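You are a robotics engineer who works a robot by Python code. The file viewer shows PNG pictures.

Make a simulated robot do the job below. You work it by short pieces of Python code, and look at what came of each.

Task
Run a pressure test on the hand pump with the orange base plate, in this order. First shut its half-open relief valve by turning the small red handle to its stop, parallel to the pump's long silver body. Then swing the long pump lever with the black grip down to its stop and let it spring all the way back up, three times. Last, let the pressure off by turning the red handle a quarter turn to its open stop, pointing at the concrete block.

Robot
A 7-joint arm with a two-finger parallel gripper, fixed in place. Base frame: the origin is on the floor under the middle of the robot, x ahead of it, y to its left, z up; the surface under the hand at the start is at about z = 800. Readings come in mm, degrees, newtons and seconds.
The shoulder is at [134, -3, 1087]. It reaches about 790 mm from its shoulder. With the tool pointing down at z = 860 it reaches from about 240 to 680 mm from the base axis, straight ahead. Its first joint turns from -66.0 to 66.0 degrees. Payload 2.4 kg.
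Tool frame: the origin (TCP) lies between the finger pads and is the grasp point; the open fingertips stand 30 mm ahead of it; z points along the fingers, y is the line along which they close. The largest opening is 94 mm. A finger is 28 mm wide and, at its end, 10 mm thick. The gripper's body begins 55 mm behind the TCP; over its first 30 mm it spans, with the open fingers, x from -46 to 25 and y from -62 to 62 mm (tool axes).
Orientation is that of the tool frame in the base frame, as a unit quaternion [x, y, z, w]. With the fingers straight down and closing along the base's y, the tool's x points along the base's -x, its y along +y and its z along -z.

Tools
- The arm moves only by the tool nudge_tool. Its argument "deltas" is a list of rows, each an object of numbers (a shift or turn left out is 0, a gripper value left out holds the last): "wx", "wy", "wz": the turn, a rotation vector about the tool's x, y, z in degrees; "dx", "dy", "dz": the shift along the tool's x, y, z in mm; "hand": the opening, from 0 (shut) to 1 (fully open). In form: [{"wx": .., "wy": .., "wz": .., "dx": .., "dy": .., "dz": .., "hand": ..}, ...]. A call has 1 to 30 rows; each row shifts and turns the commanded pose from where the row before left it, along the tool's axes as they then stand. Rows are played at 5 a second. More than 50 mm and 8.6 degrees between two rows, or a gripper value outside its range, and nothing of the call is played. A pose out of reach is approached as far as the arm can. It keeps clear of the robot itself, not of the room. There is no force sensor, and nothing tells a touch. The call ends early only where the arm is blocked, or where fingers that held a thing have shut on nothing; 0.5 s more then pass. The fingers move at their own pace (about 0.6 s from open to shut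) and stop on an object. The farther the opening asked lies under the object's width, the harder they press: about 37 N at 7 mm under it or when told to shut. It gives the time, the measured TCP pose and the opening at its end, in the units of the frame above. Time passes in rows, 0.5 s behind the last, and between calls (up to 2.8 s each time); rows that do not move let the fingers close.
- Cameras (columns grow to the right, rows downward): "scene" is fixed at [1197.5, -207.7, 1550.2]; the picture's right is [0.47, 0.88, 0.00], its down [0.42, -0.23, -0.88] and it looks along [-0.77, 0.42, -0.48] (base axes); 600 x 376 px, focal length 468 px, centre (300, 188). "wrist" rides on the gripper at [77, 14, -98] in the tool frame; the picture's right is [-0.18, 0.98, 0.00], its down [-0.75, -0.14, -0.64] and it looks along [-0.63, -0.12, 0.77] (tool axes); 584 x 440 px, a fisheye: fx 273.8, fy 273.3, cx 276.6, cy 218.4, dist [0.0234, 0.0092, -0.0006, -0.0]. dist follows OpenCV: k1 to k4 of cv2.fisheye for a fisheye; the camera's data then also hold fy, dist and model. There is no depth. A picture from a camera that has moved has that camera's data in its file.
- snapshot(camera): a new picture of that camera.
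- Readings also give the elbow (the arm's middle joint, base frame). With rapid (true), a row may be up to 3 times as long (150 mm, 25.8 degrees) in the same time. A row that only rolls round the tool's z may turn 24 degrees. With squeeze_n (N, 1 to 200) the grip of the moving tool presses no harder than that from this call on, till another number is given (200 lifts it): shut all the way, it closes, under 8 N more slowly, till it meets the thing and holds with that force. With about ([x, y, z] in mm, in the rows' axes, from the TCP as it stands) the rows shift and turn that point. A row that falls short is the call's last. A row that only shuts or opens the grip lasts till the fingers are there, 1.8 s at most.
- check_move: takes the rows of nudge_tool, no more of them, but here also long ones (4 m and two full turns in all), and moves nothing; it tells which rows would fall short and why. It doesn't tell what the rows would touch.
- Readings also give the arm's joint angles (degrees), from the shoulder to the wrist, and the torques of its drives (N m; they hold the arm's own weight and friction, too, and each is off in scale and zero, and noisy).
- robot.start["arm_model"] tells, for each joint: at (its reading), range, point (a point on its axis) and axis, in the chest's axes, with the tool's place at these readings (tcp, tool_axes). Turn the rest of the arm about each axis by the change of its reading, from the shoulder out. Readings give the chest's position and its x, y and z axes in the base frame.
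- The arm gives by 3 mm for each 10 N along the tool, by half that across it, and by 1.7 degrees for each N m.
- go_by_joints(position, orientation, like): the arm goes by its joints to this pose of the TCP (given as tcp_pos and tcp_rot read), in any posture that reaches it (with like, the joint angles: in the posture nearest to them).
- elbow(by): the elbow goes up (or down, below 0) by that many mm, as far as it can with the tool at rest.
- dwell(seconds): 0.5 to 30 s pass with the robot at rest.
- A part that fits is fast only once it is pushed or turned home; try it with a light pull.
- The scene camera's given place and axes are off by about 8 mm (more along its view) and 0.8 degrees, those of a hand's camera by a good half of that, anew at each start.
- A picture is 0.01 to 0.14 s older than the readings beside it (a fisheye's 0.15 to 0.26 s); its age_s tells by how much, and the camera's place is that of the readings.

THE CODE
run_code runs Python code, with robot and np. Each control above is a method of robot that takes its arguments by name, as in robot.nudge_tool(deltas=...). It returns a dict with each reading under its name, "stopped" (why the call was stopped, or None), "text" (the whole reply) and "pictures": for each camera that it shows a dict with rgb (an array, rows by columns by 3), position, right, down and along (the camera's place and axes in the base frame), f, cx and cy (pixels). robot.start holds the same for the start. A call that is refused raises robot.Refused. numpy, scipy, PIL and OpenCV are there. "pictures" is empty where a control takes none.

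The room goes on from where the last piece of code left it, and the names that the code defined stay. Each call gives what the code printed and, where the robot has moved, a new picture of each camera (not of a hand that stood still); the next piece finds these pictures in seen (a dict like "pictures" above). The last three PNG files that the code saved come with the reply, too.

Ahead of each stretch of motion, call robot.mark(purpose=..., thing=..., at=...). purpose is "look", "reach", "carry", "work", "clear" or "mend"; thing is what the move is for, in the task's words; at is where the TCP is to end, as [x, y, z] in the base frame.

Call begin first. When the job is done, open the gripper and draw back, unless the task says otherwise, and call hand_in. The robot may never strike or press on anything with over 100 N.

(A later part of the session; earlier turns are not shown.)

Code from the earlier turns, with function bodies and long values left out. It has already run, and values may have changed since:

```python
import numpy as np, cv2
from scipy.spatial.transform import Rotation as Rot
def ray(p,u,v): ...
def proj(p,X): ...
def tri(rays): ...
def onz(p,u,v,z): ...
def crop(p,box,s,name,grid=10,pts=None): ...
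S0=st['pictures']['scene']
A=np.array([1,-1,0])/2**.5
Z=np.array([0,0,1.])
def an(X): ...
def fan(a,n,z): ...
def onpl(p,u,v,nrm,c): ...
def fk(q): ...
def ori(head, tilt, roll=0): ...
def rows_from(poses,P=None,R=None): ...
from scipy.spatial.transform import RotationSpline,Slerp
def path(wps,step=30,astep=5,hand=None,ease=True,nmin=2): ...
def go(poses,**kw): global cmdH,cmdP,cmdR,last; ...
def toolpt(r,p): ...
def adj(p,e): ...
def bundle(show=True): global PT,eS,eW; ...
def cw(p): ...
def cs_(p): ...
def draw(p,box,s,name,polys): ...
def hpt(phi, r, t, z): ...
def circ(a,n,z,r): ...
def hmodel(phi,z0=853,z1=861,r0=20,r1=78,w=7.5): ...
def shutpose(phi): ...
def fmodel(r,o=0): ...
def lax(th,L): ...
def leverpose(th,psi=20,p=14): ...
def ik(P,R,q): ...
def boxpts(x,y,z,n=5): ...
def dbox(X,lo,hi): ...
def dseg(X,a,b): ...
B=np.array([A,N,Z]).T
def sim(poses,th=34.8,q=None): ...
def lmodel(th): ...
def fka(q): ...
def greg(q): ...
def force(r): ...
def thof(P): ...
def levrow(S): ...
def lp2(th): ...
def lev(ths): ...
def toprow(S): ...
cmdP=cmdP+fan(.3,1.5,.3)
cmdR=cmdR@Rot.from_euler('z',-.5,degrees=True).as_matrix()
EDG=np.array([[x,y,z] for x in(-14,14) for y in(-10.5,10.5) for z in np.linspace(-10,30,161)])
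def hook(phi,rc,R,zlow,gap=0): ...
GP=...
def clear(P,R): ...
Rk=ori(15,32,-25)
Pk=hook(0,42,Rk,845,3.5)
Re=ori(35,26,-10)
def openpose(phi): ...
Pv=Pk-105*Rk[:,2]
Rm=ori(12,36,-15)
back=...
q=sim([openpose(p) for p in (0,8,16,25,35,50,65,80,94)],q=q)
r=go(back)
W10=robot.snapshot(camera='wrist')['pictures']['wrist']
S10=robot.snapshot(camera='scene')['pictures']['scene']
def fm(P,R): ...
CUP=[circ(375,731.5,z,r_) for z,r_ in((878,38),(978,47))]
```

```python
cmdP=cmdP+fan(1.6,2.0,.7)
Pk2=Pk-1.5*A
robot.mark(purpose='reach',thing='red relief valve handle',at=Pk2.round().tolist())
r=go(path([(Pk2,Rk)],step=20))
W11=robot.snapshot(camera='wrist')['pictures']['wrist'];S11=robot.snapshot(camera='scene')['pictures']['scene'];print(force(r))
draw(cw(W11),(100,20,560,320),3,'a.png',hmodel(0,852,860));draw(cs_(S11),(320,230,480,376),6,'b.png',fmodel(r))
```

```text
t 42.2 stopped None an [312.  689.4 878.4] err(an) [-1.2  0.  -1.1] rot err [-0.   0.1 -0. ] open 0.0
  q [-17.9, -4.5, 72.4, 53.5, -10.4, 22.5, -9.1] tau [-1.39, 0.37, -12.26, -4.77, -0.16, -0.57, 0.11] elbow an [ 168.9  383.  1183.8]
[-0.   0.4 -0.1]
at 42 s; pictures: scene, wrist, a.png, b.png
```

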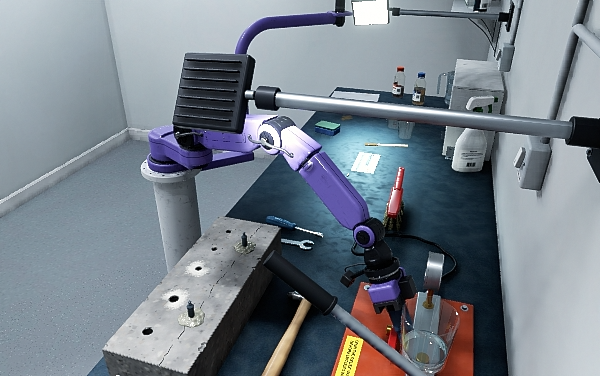

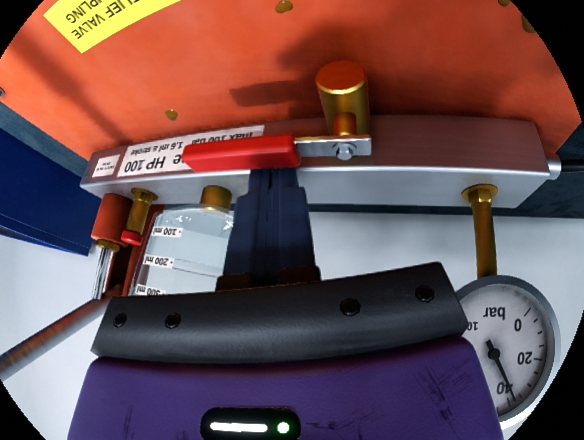

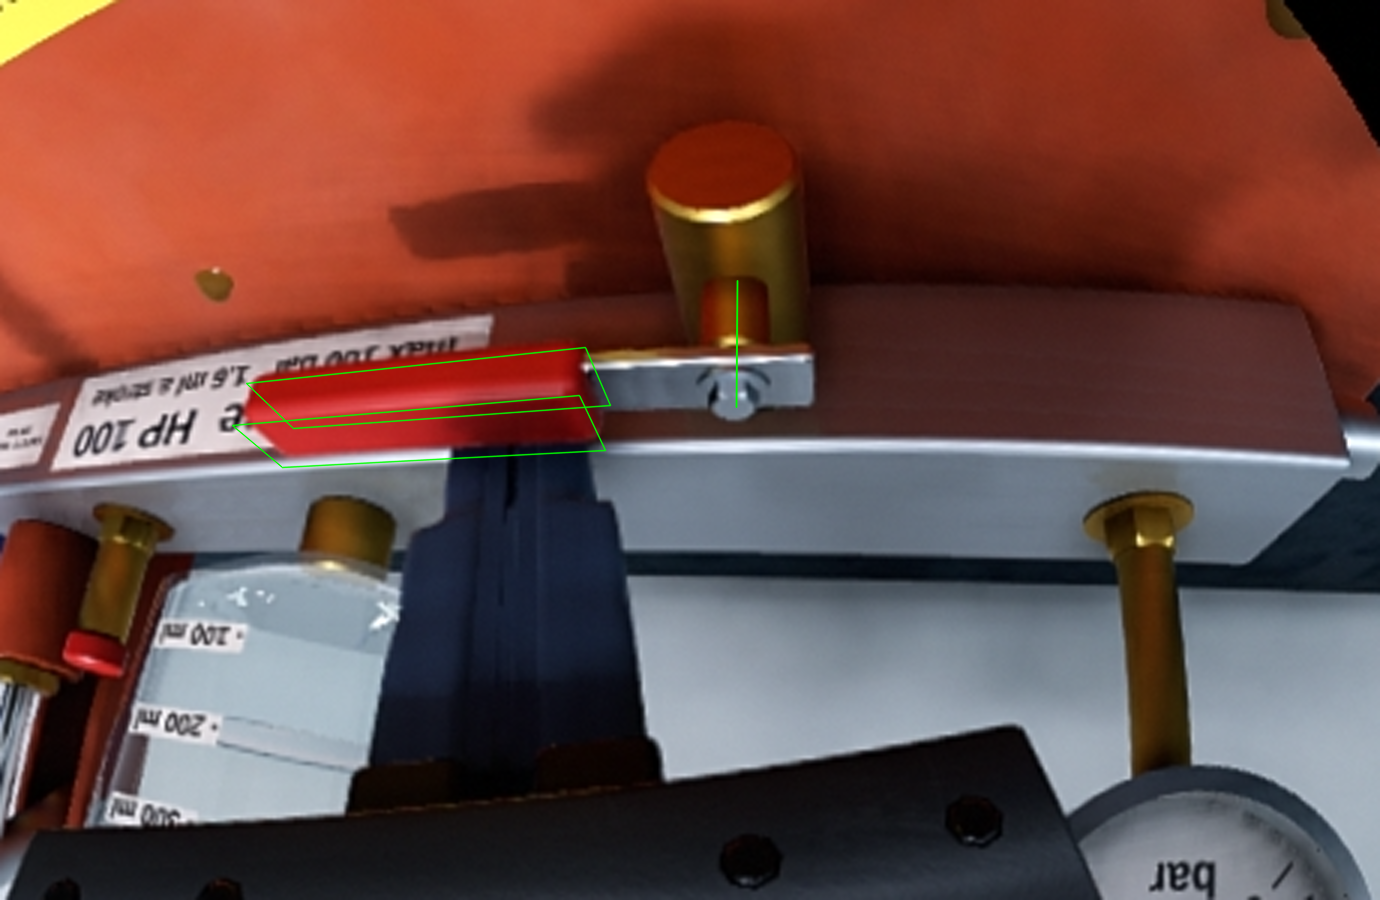

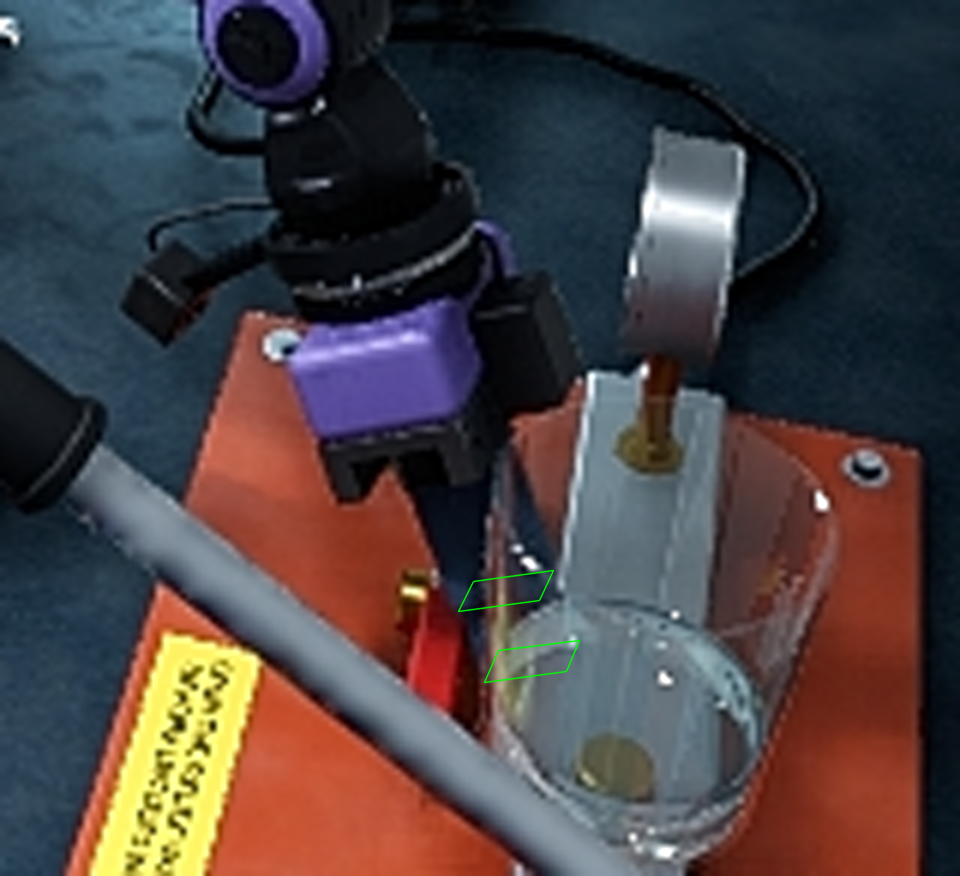

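```python
robot.mark(purpose='work',thing='red relief valve handle',at=openpose(94)[0].round().tolist())
r=go([openpose(p) for p in (1,7,14,21,28,36,44,52,60,68,76,83,88,92,94)]);print(force(r))
W12=robot.snapshot(camera='wrist')['pictures']['wrist'];S12=robot.snapshot(camera='scene')['pictures']['scene']
draw(cw(W12),(130,90,460,320),4,'a.png',hmodel(90,852,860));draw(cs_(S12),(320,270,440,376),8,'b.png',hmodel(90,852,860))
```

```text
t 45.5 stopped None an [296.1 605.8 872. ] err(an) [ 3.3  1.  -0.8] rot err [ 0.5 -0.5  0.2] open 0.0
  q [0.8, -22.5, 61.4, 78.3, 21.3, 15.3, -42.4] tau [-4.14, -3.87, -9.73, 0.04, 0.31, 1.74, 0.04] elbow an [ 201.3  337.4 1236.3]
[-10.8  -9.9   3.7]
at 46 s; pictures: scene, wrist, a.png, b.png
```

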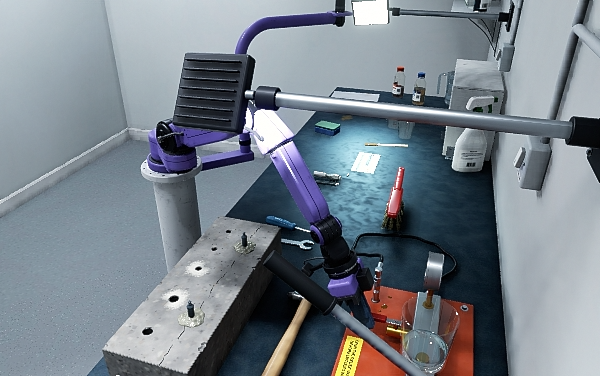

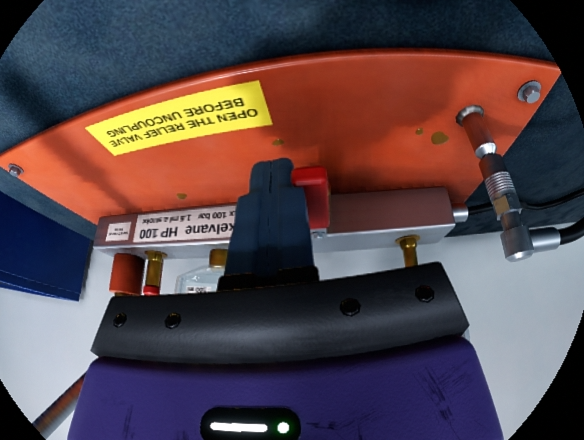

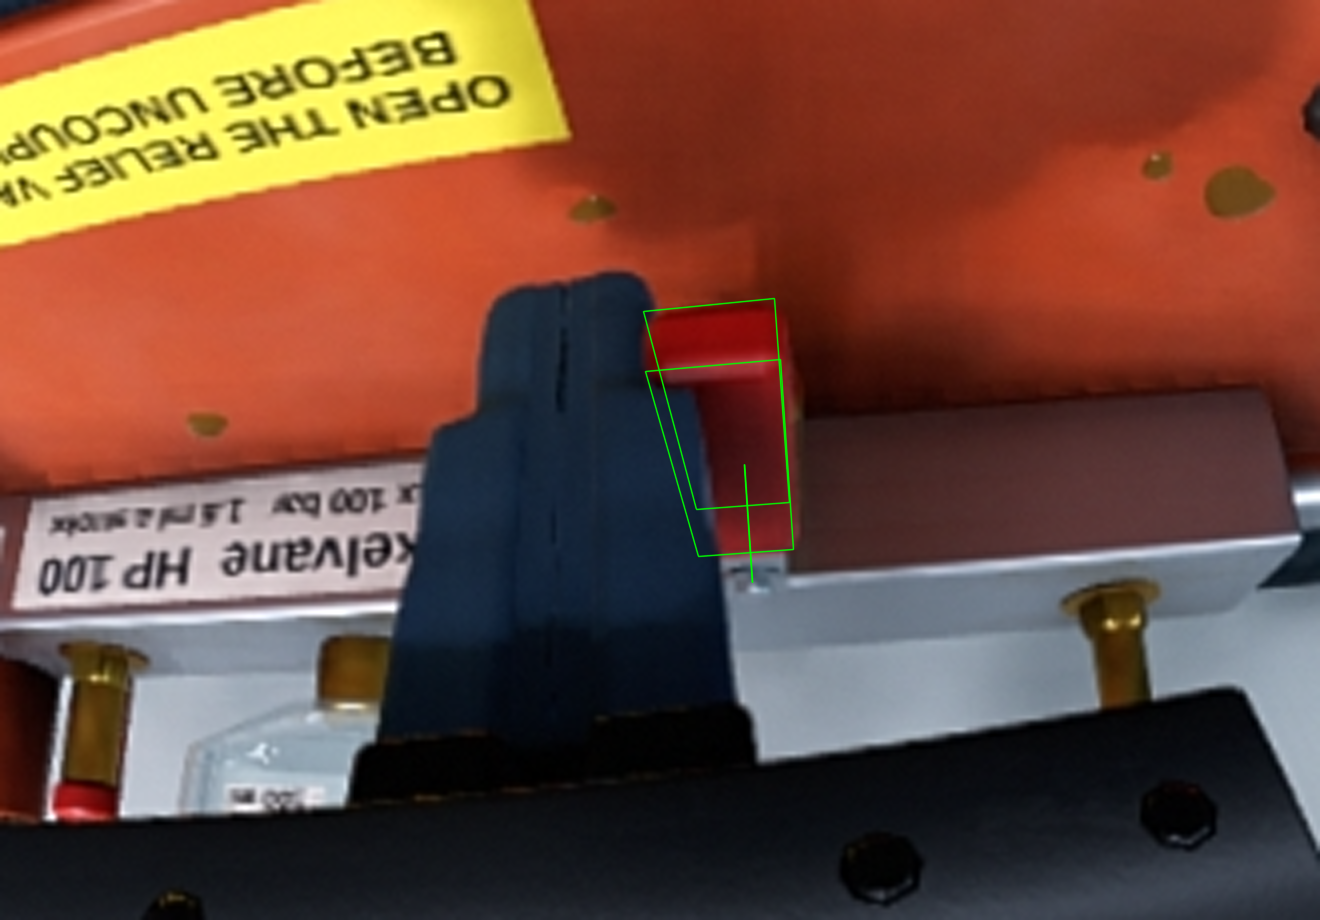

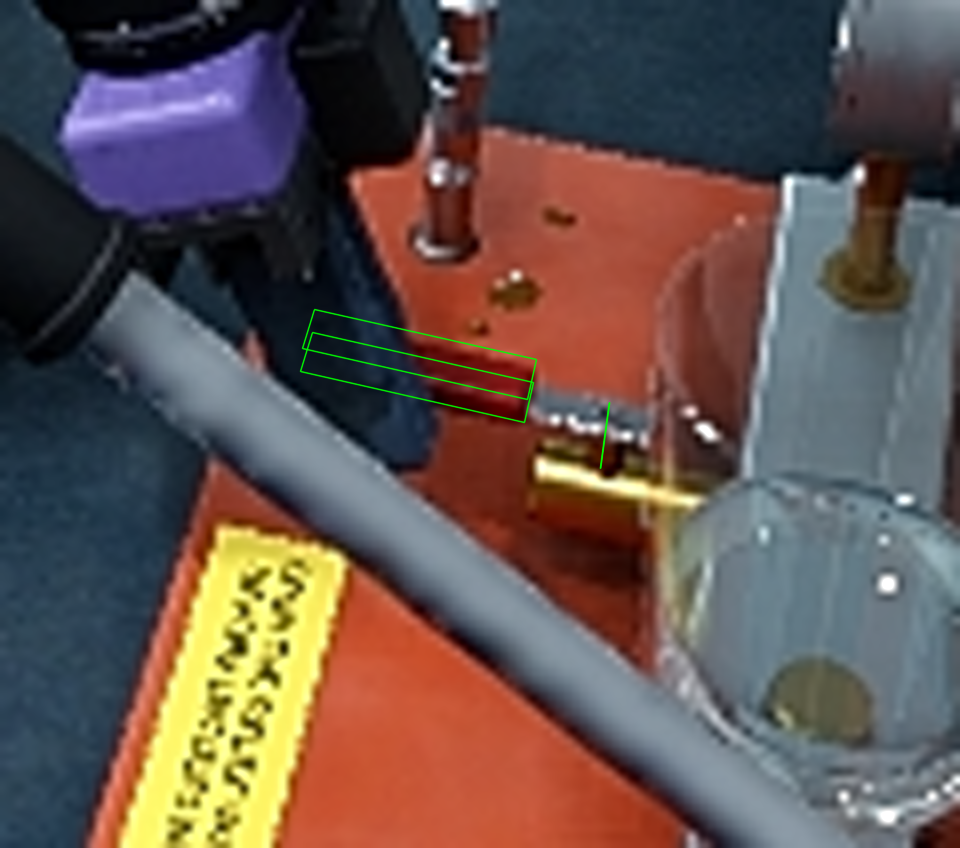

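```python
Pe=fan(275,535,1020);Rf=ori(40,22)
robot.mark(purpose='clear',thing='red relief valve handle',at=Pe.round().tolist())
P0,R0=cmdP.copy(),cmdR.copy()
first=[(P0+fan(8,0,0),R0),(P0+fan(14,-1,8),R0),(P0+fan(15,-6,26),R0),(P0+fan(12,-15,50),R0)]
sl=Slerp([0,1],Rot.from_matrix([R0,Rf]))
rest=[(first[-1][0]+(Pe-first[-1][0])*s,sl(s).as_matrix(),min(1,s*1.4)) for s in (.23,.47,.7,.88,1)]
r=go(first+rest)
W13=robot.snapshot(camera='wrist')['pictures']['wrist'];S13=robot.snapshot(camera='scene')['pictures']['scene']
draw(cw(W13),(130,40,460,300),4,'a.png',hmodel(90,852,860));draw(cs_(S13),(320,270,440,376),8,'b.png',hmodel(90,852,860));print(toprow(S13),toprow(S0))
```

```text
t 47.8 stopped None an [ 273.4  533.8 1018.8] err(an) [-1.6 -1.2 -1.2] rot err [-0.1 -0.1 -0.1] open 93.9
  q [1.2, -21.2, 32.7, 96.4, 14.7, 30.9, -31.4] tau [-0.41, 0.08, -9.39, -4.26, 0.08, -0.23, 0.06] elbow an [ 172.5  256.5 1352.4]
316.50229438757503 316.6366300366301
at 48 s; pictures: scene, wrist, a.png, b.png
```

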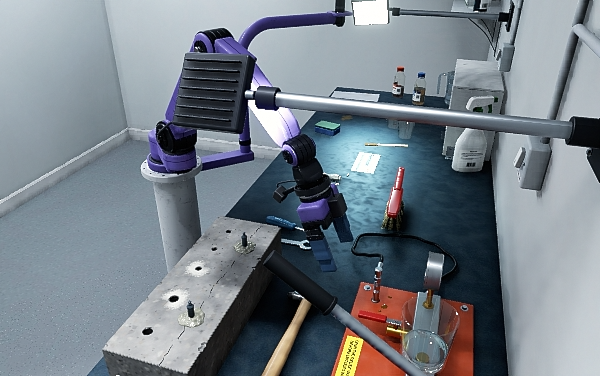

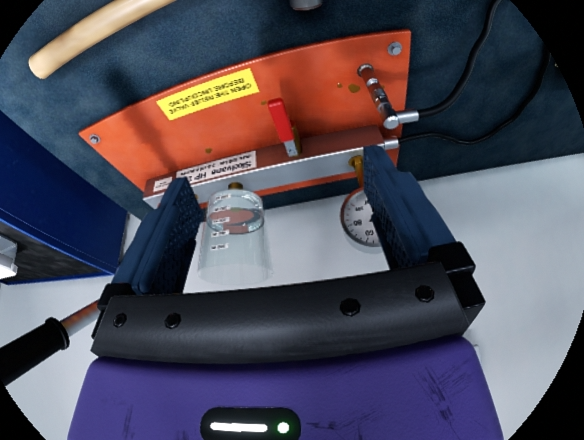

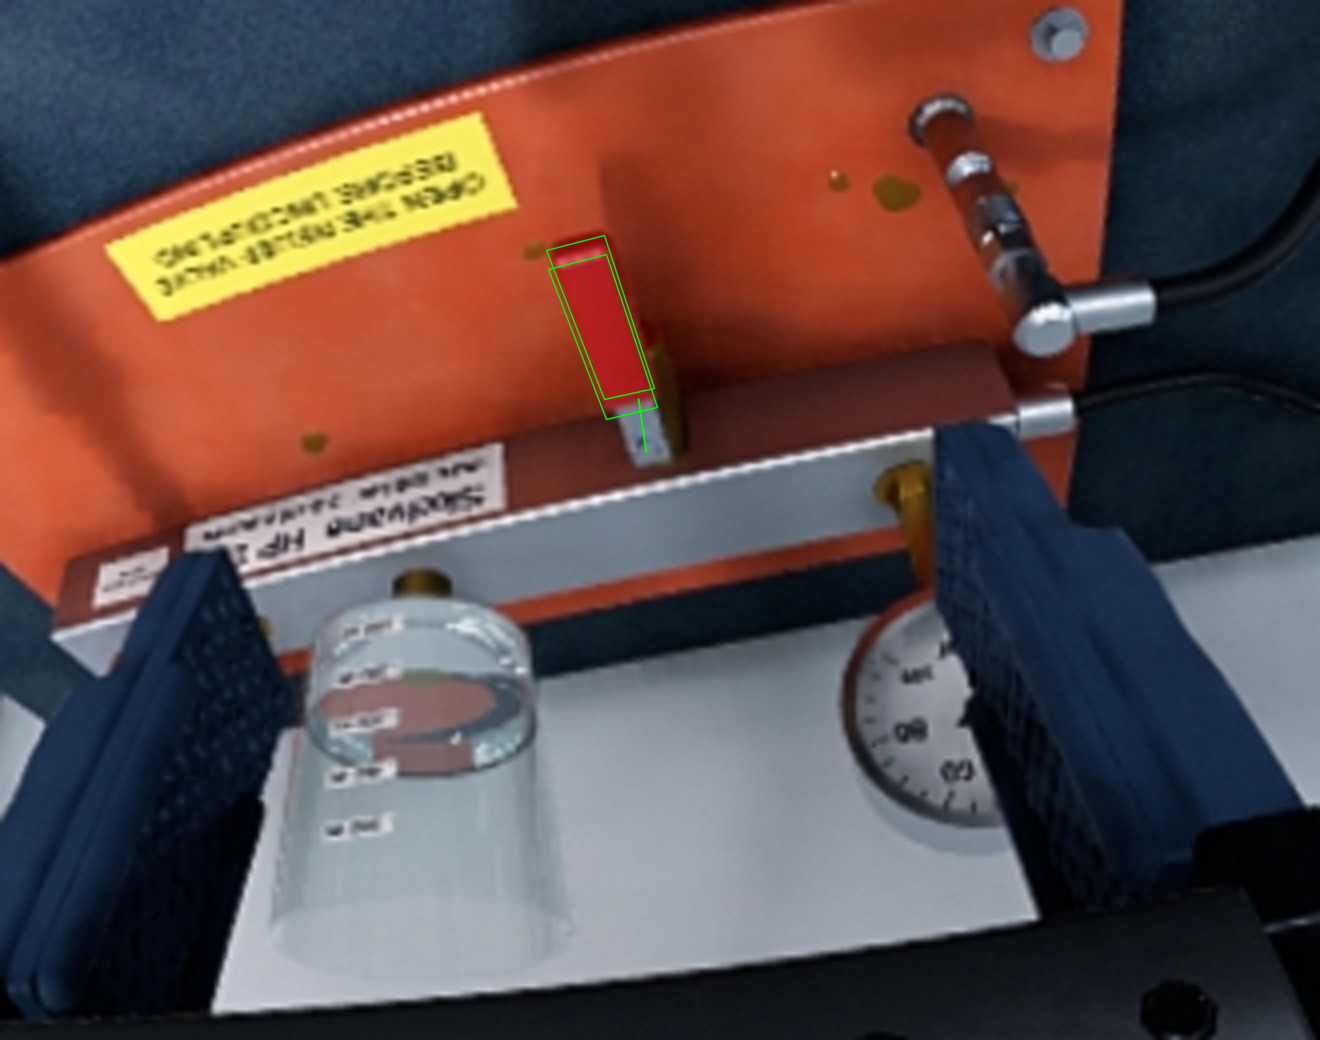

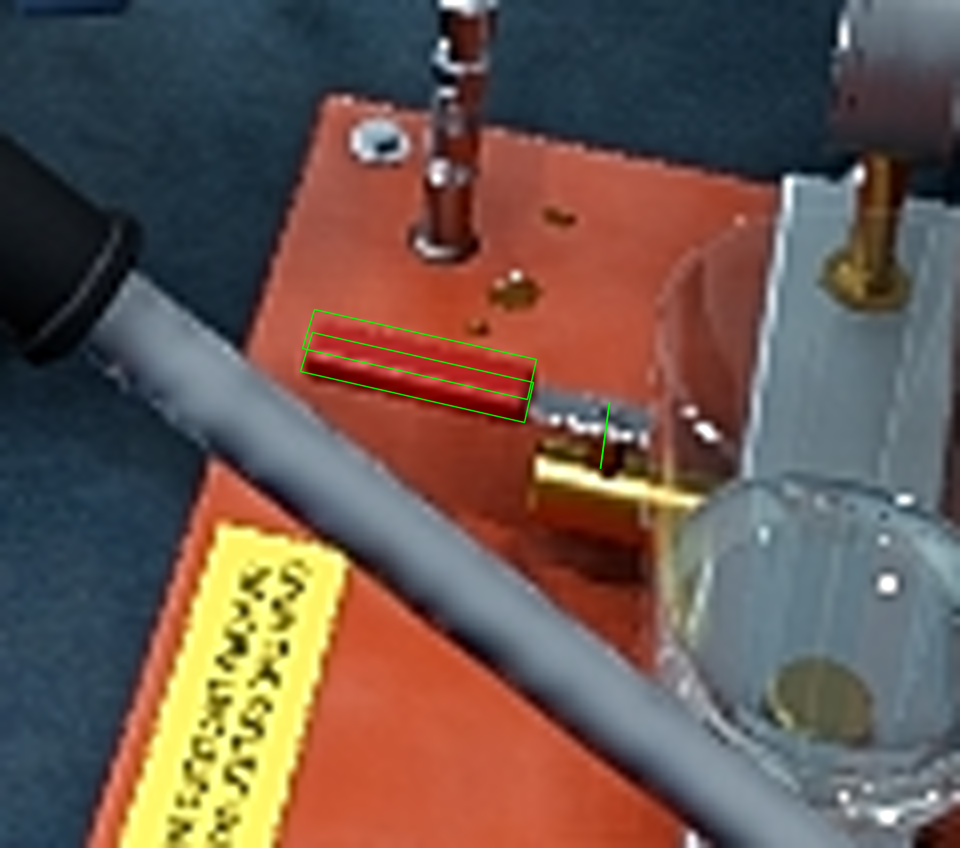

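Request:
hand_in()

```text
Handed in.
```

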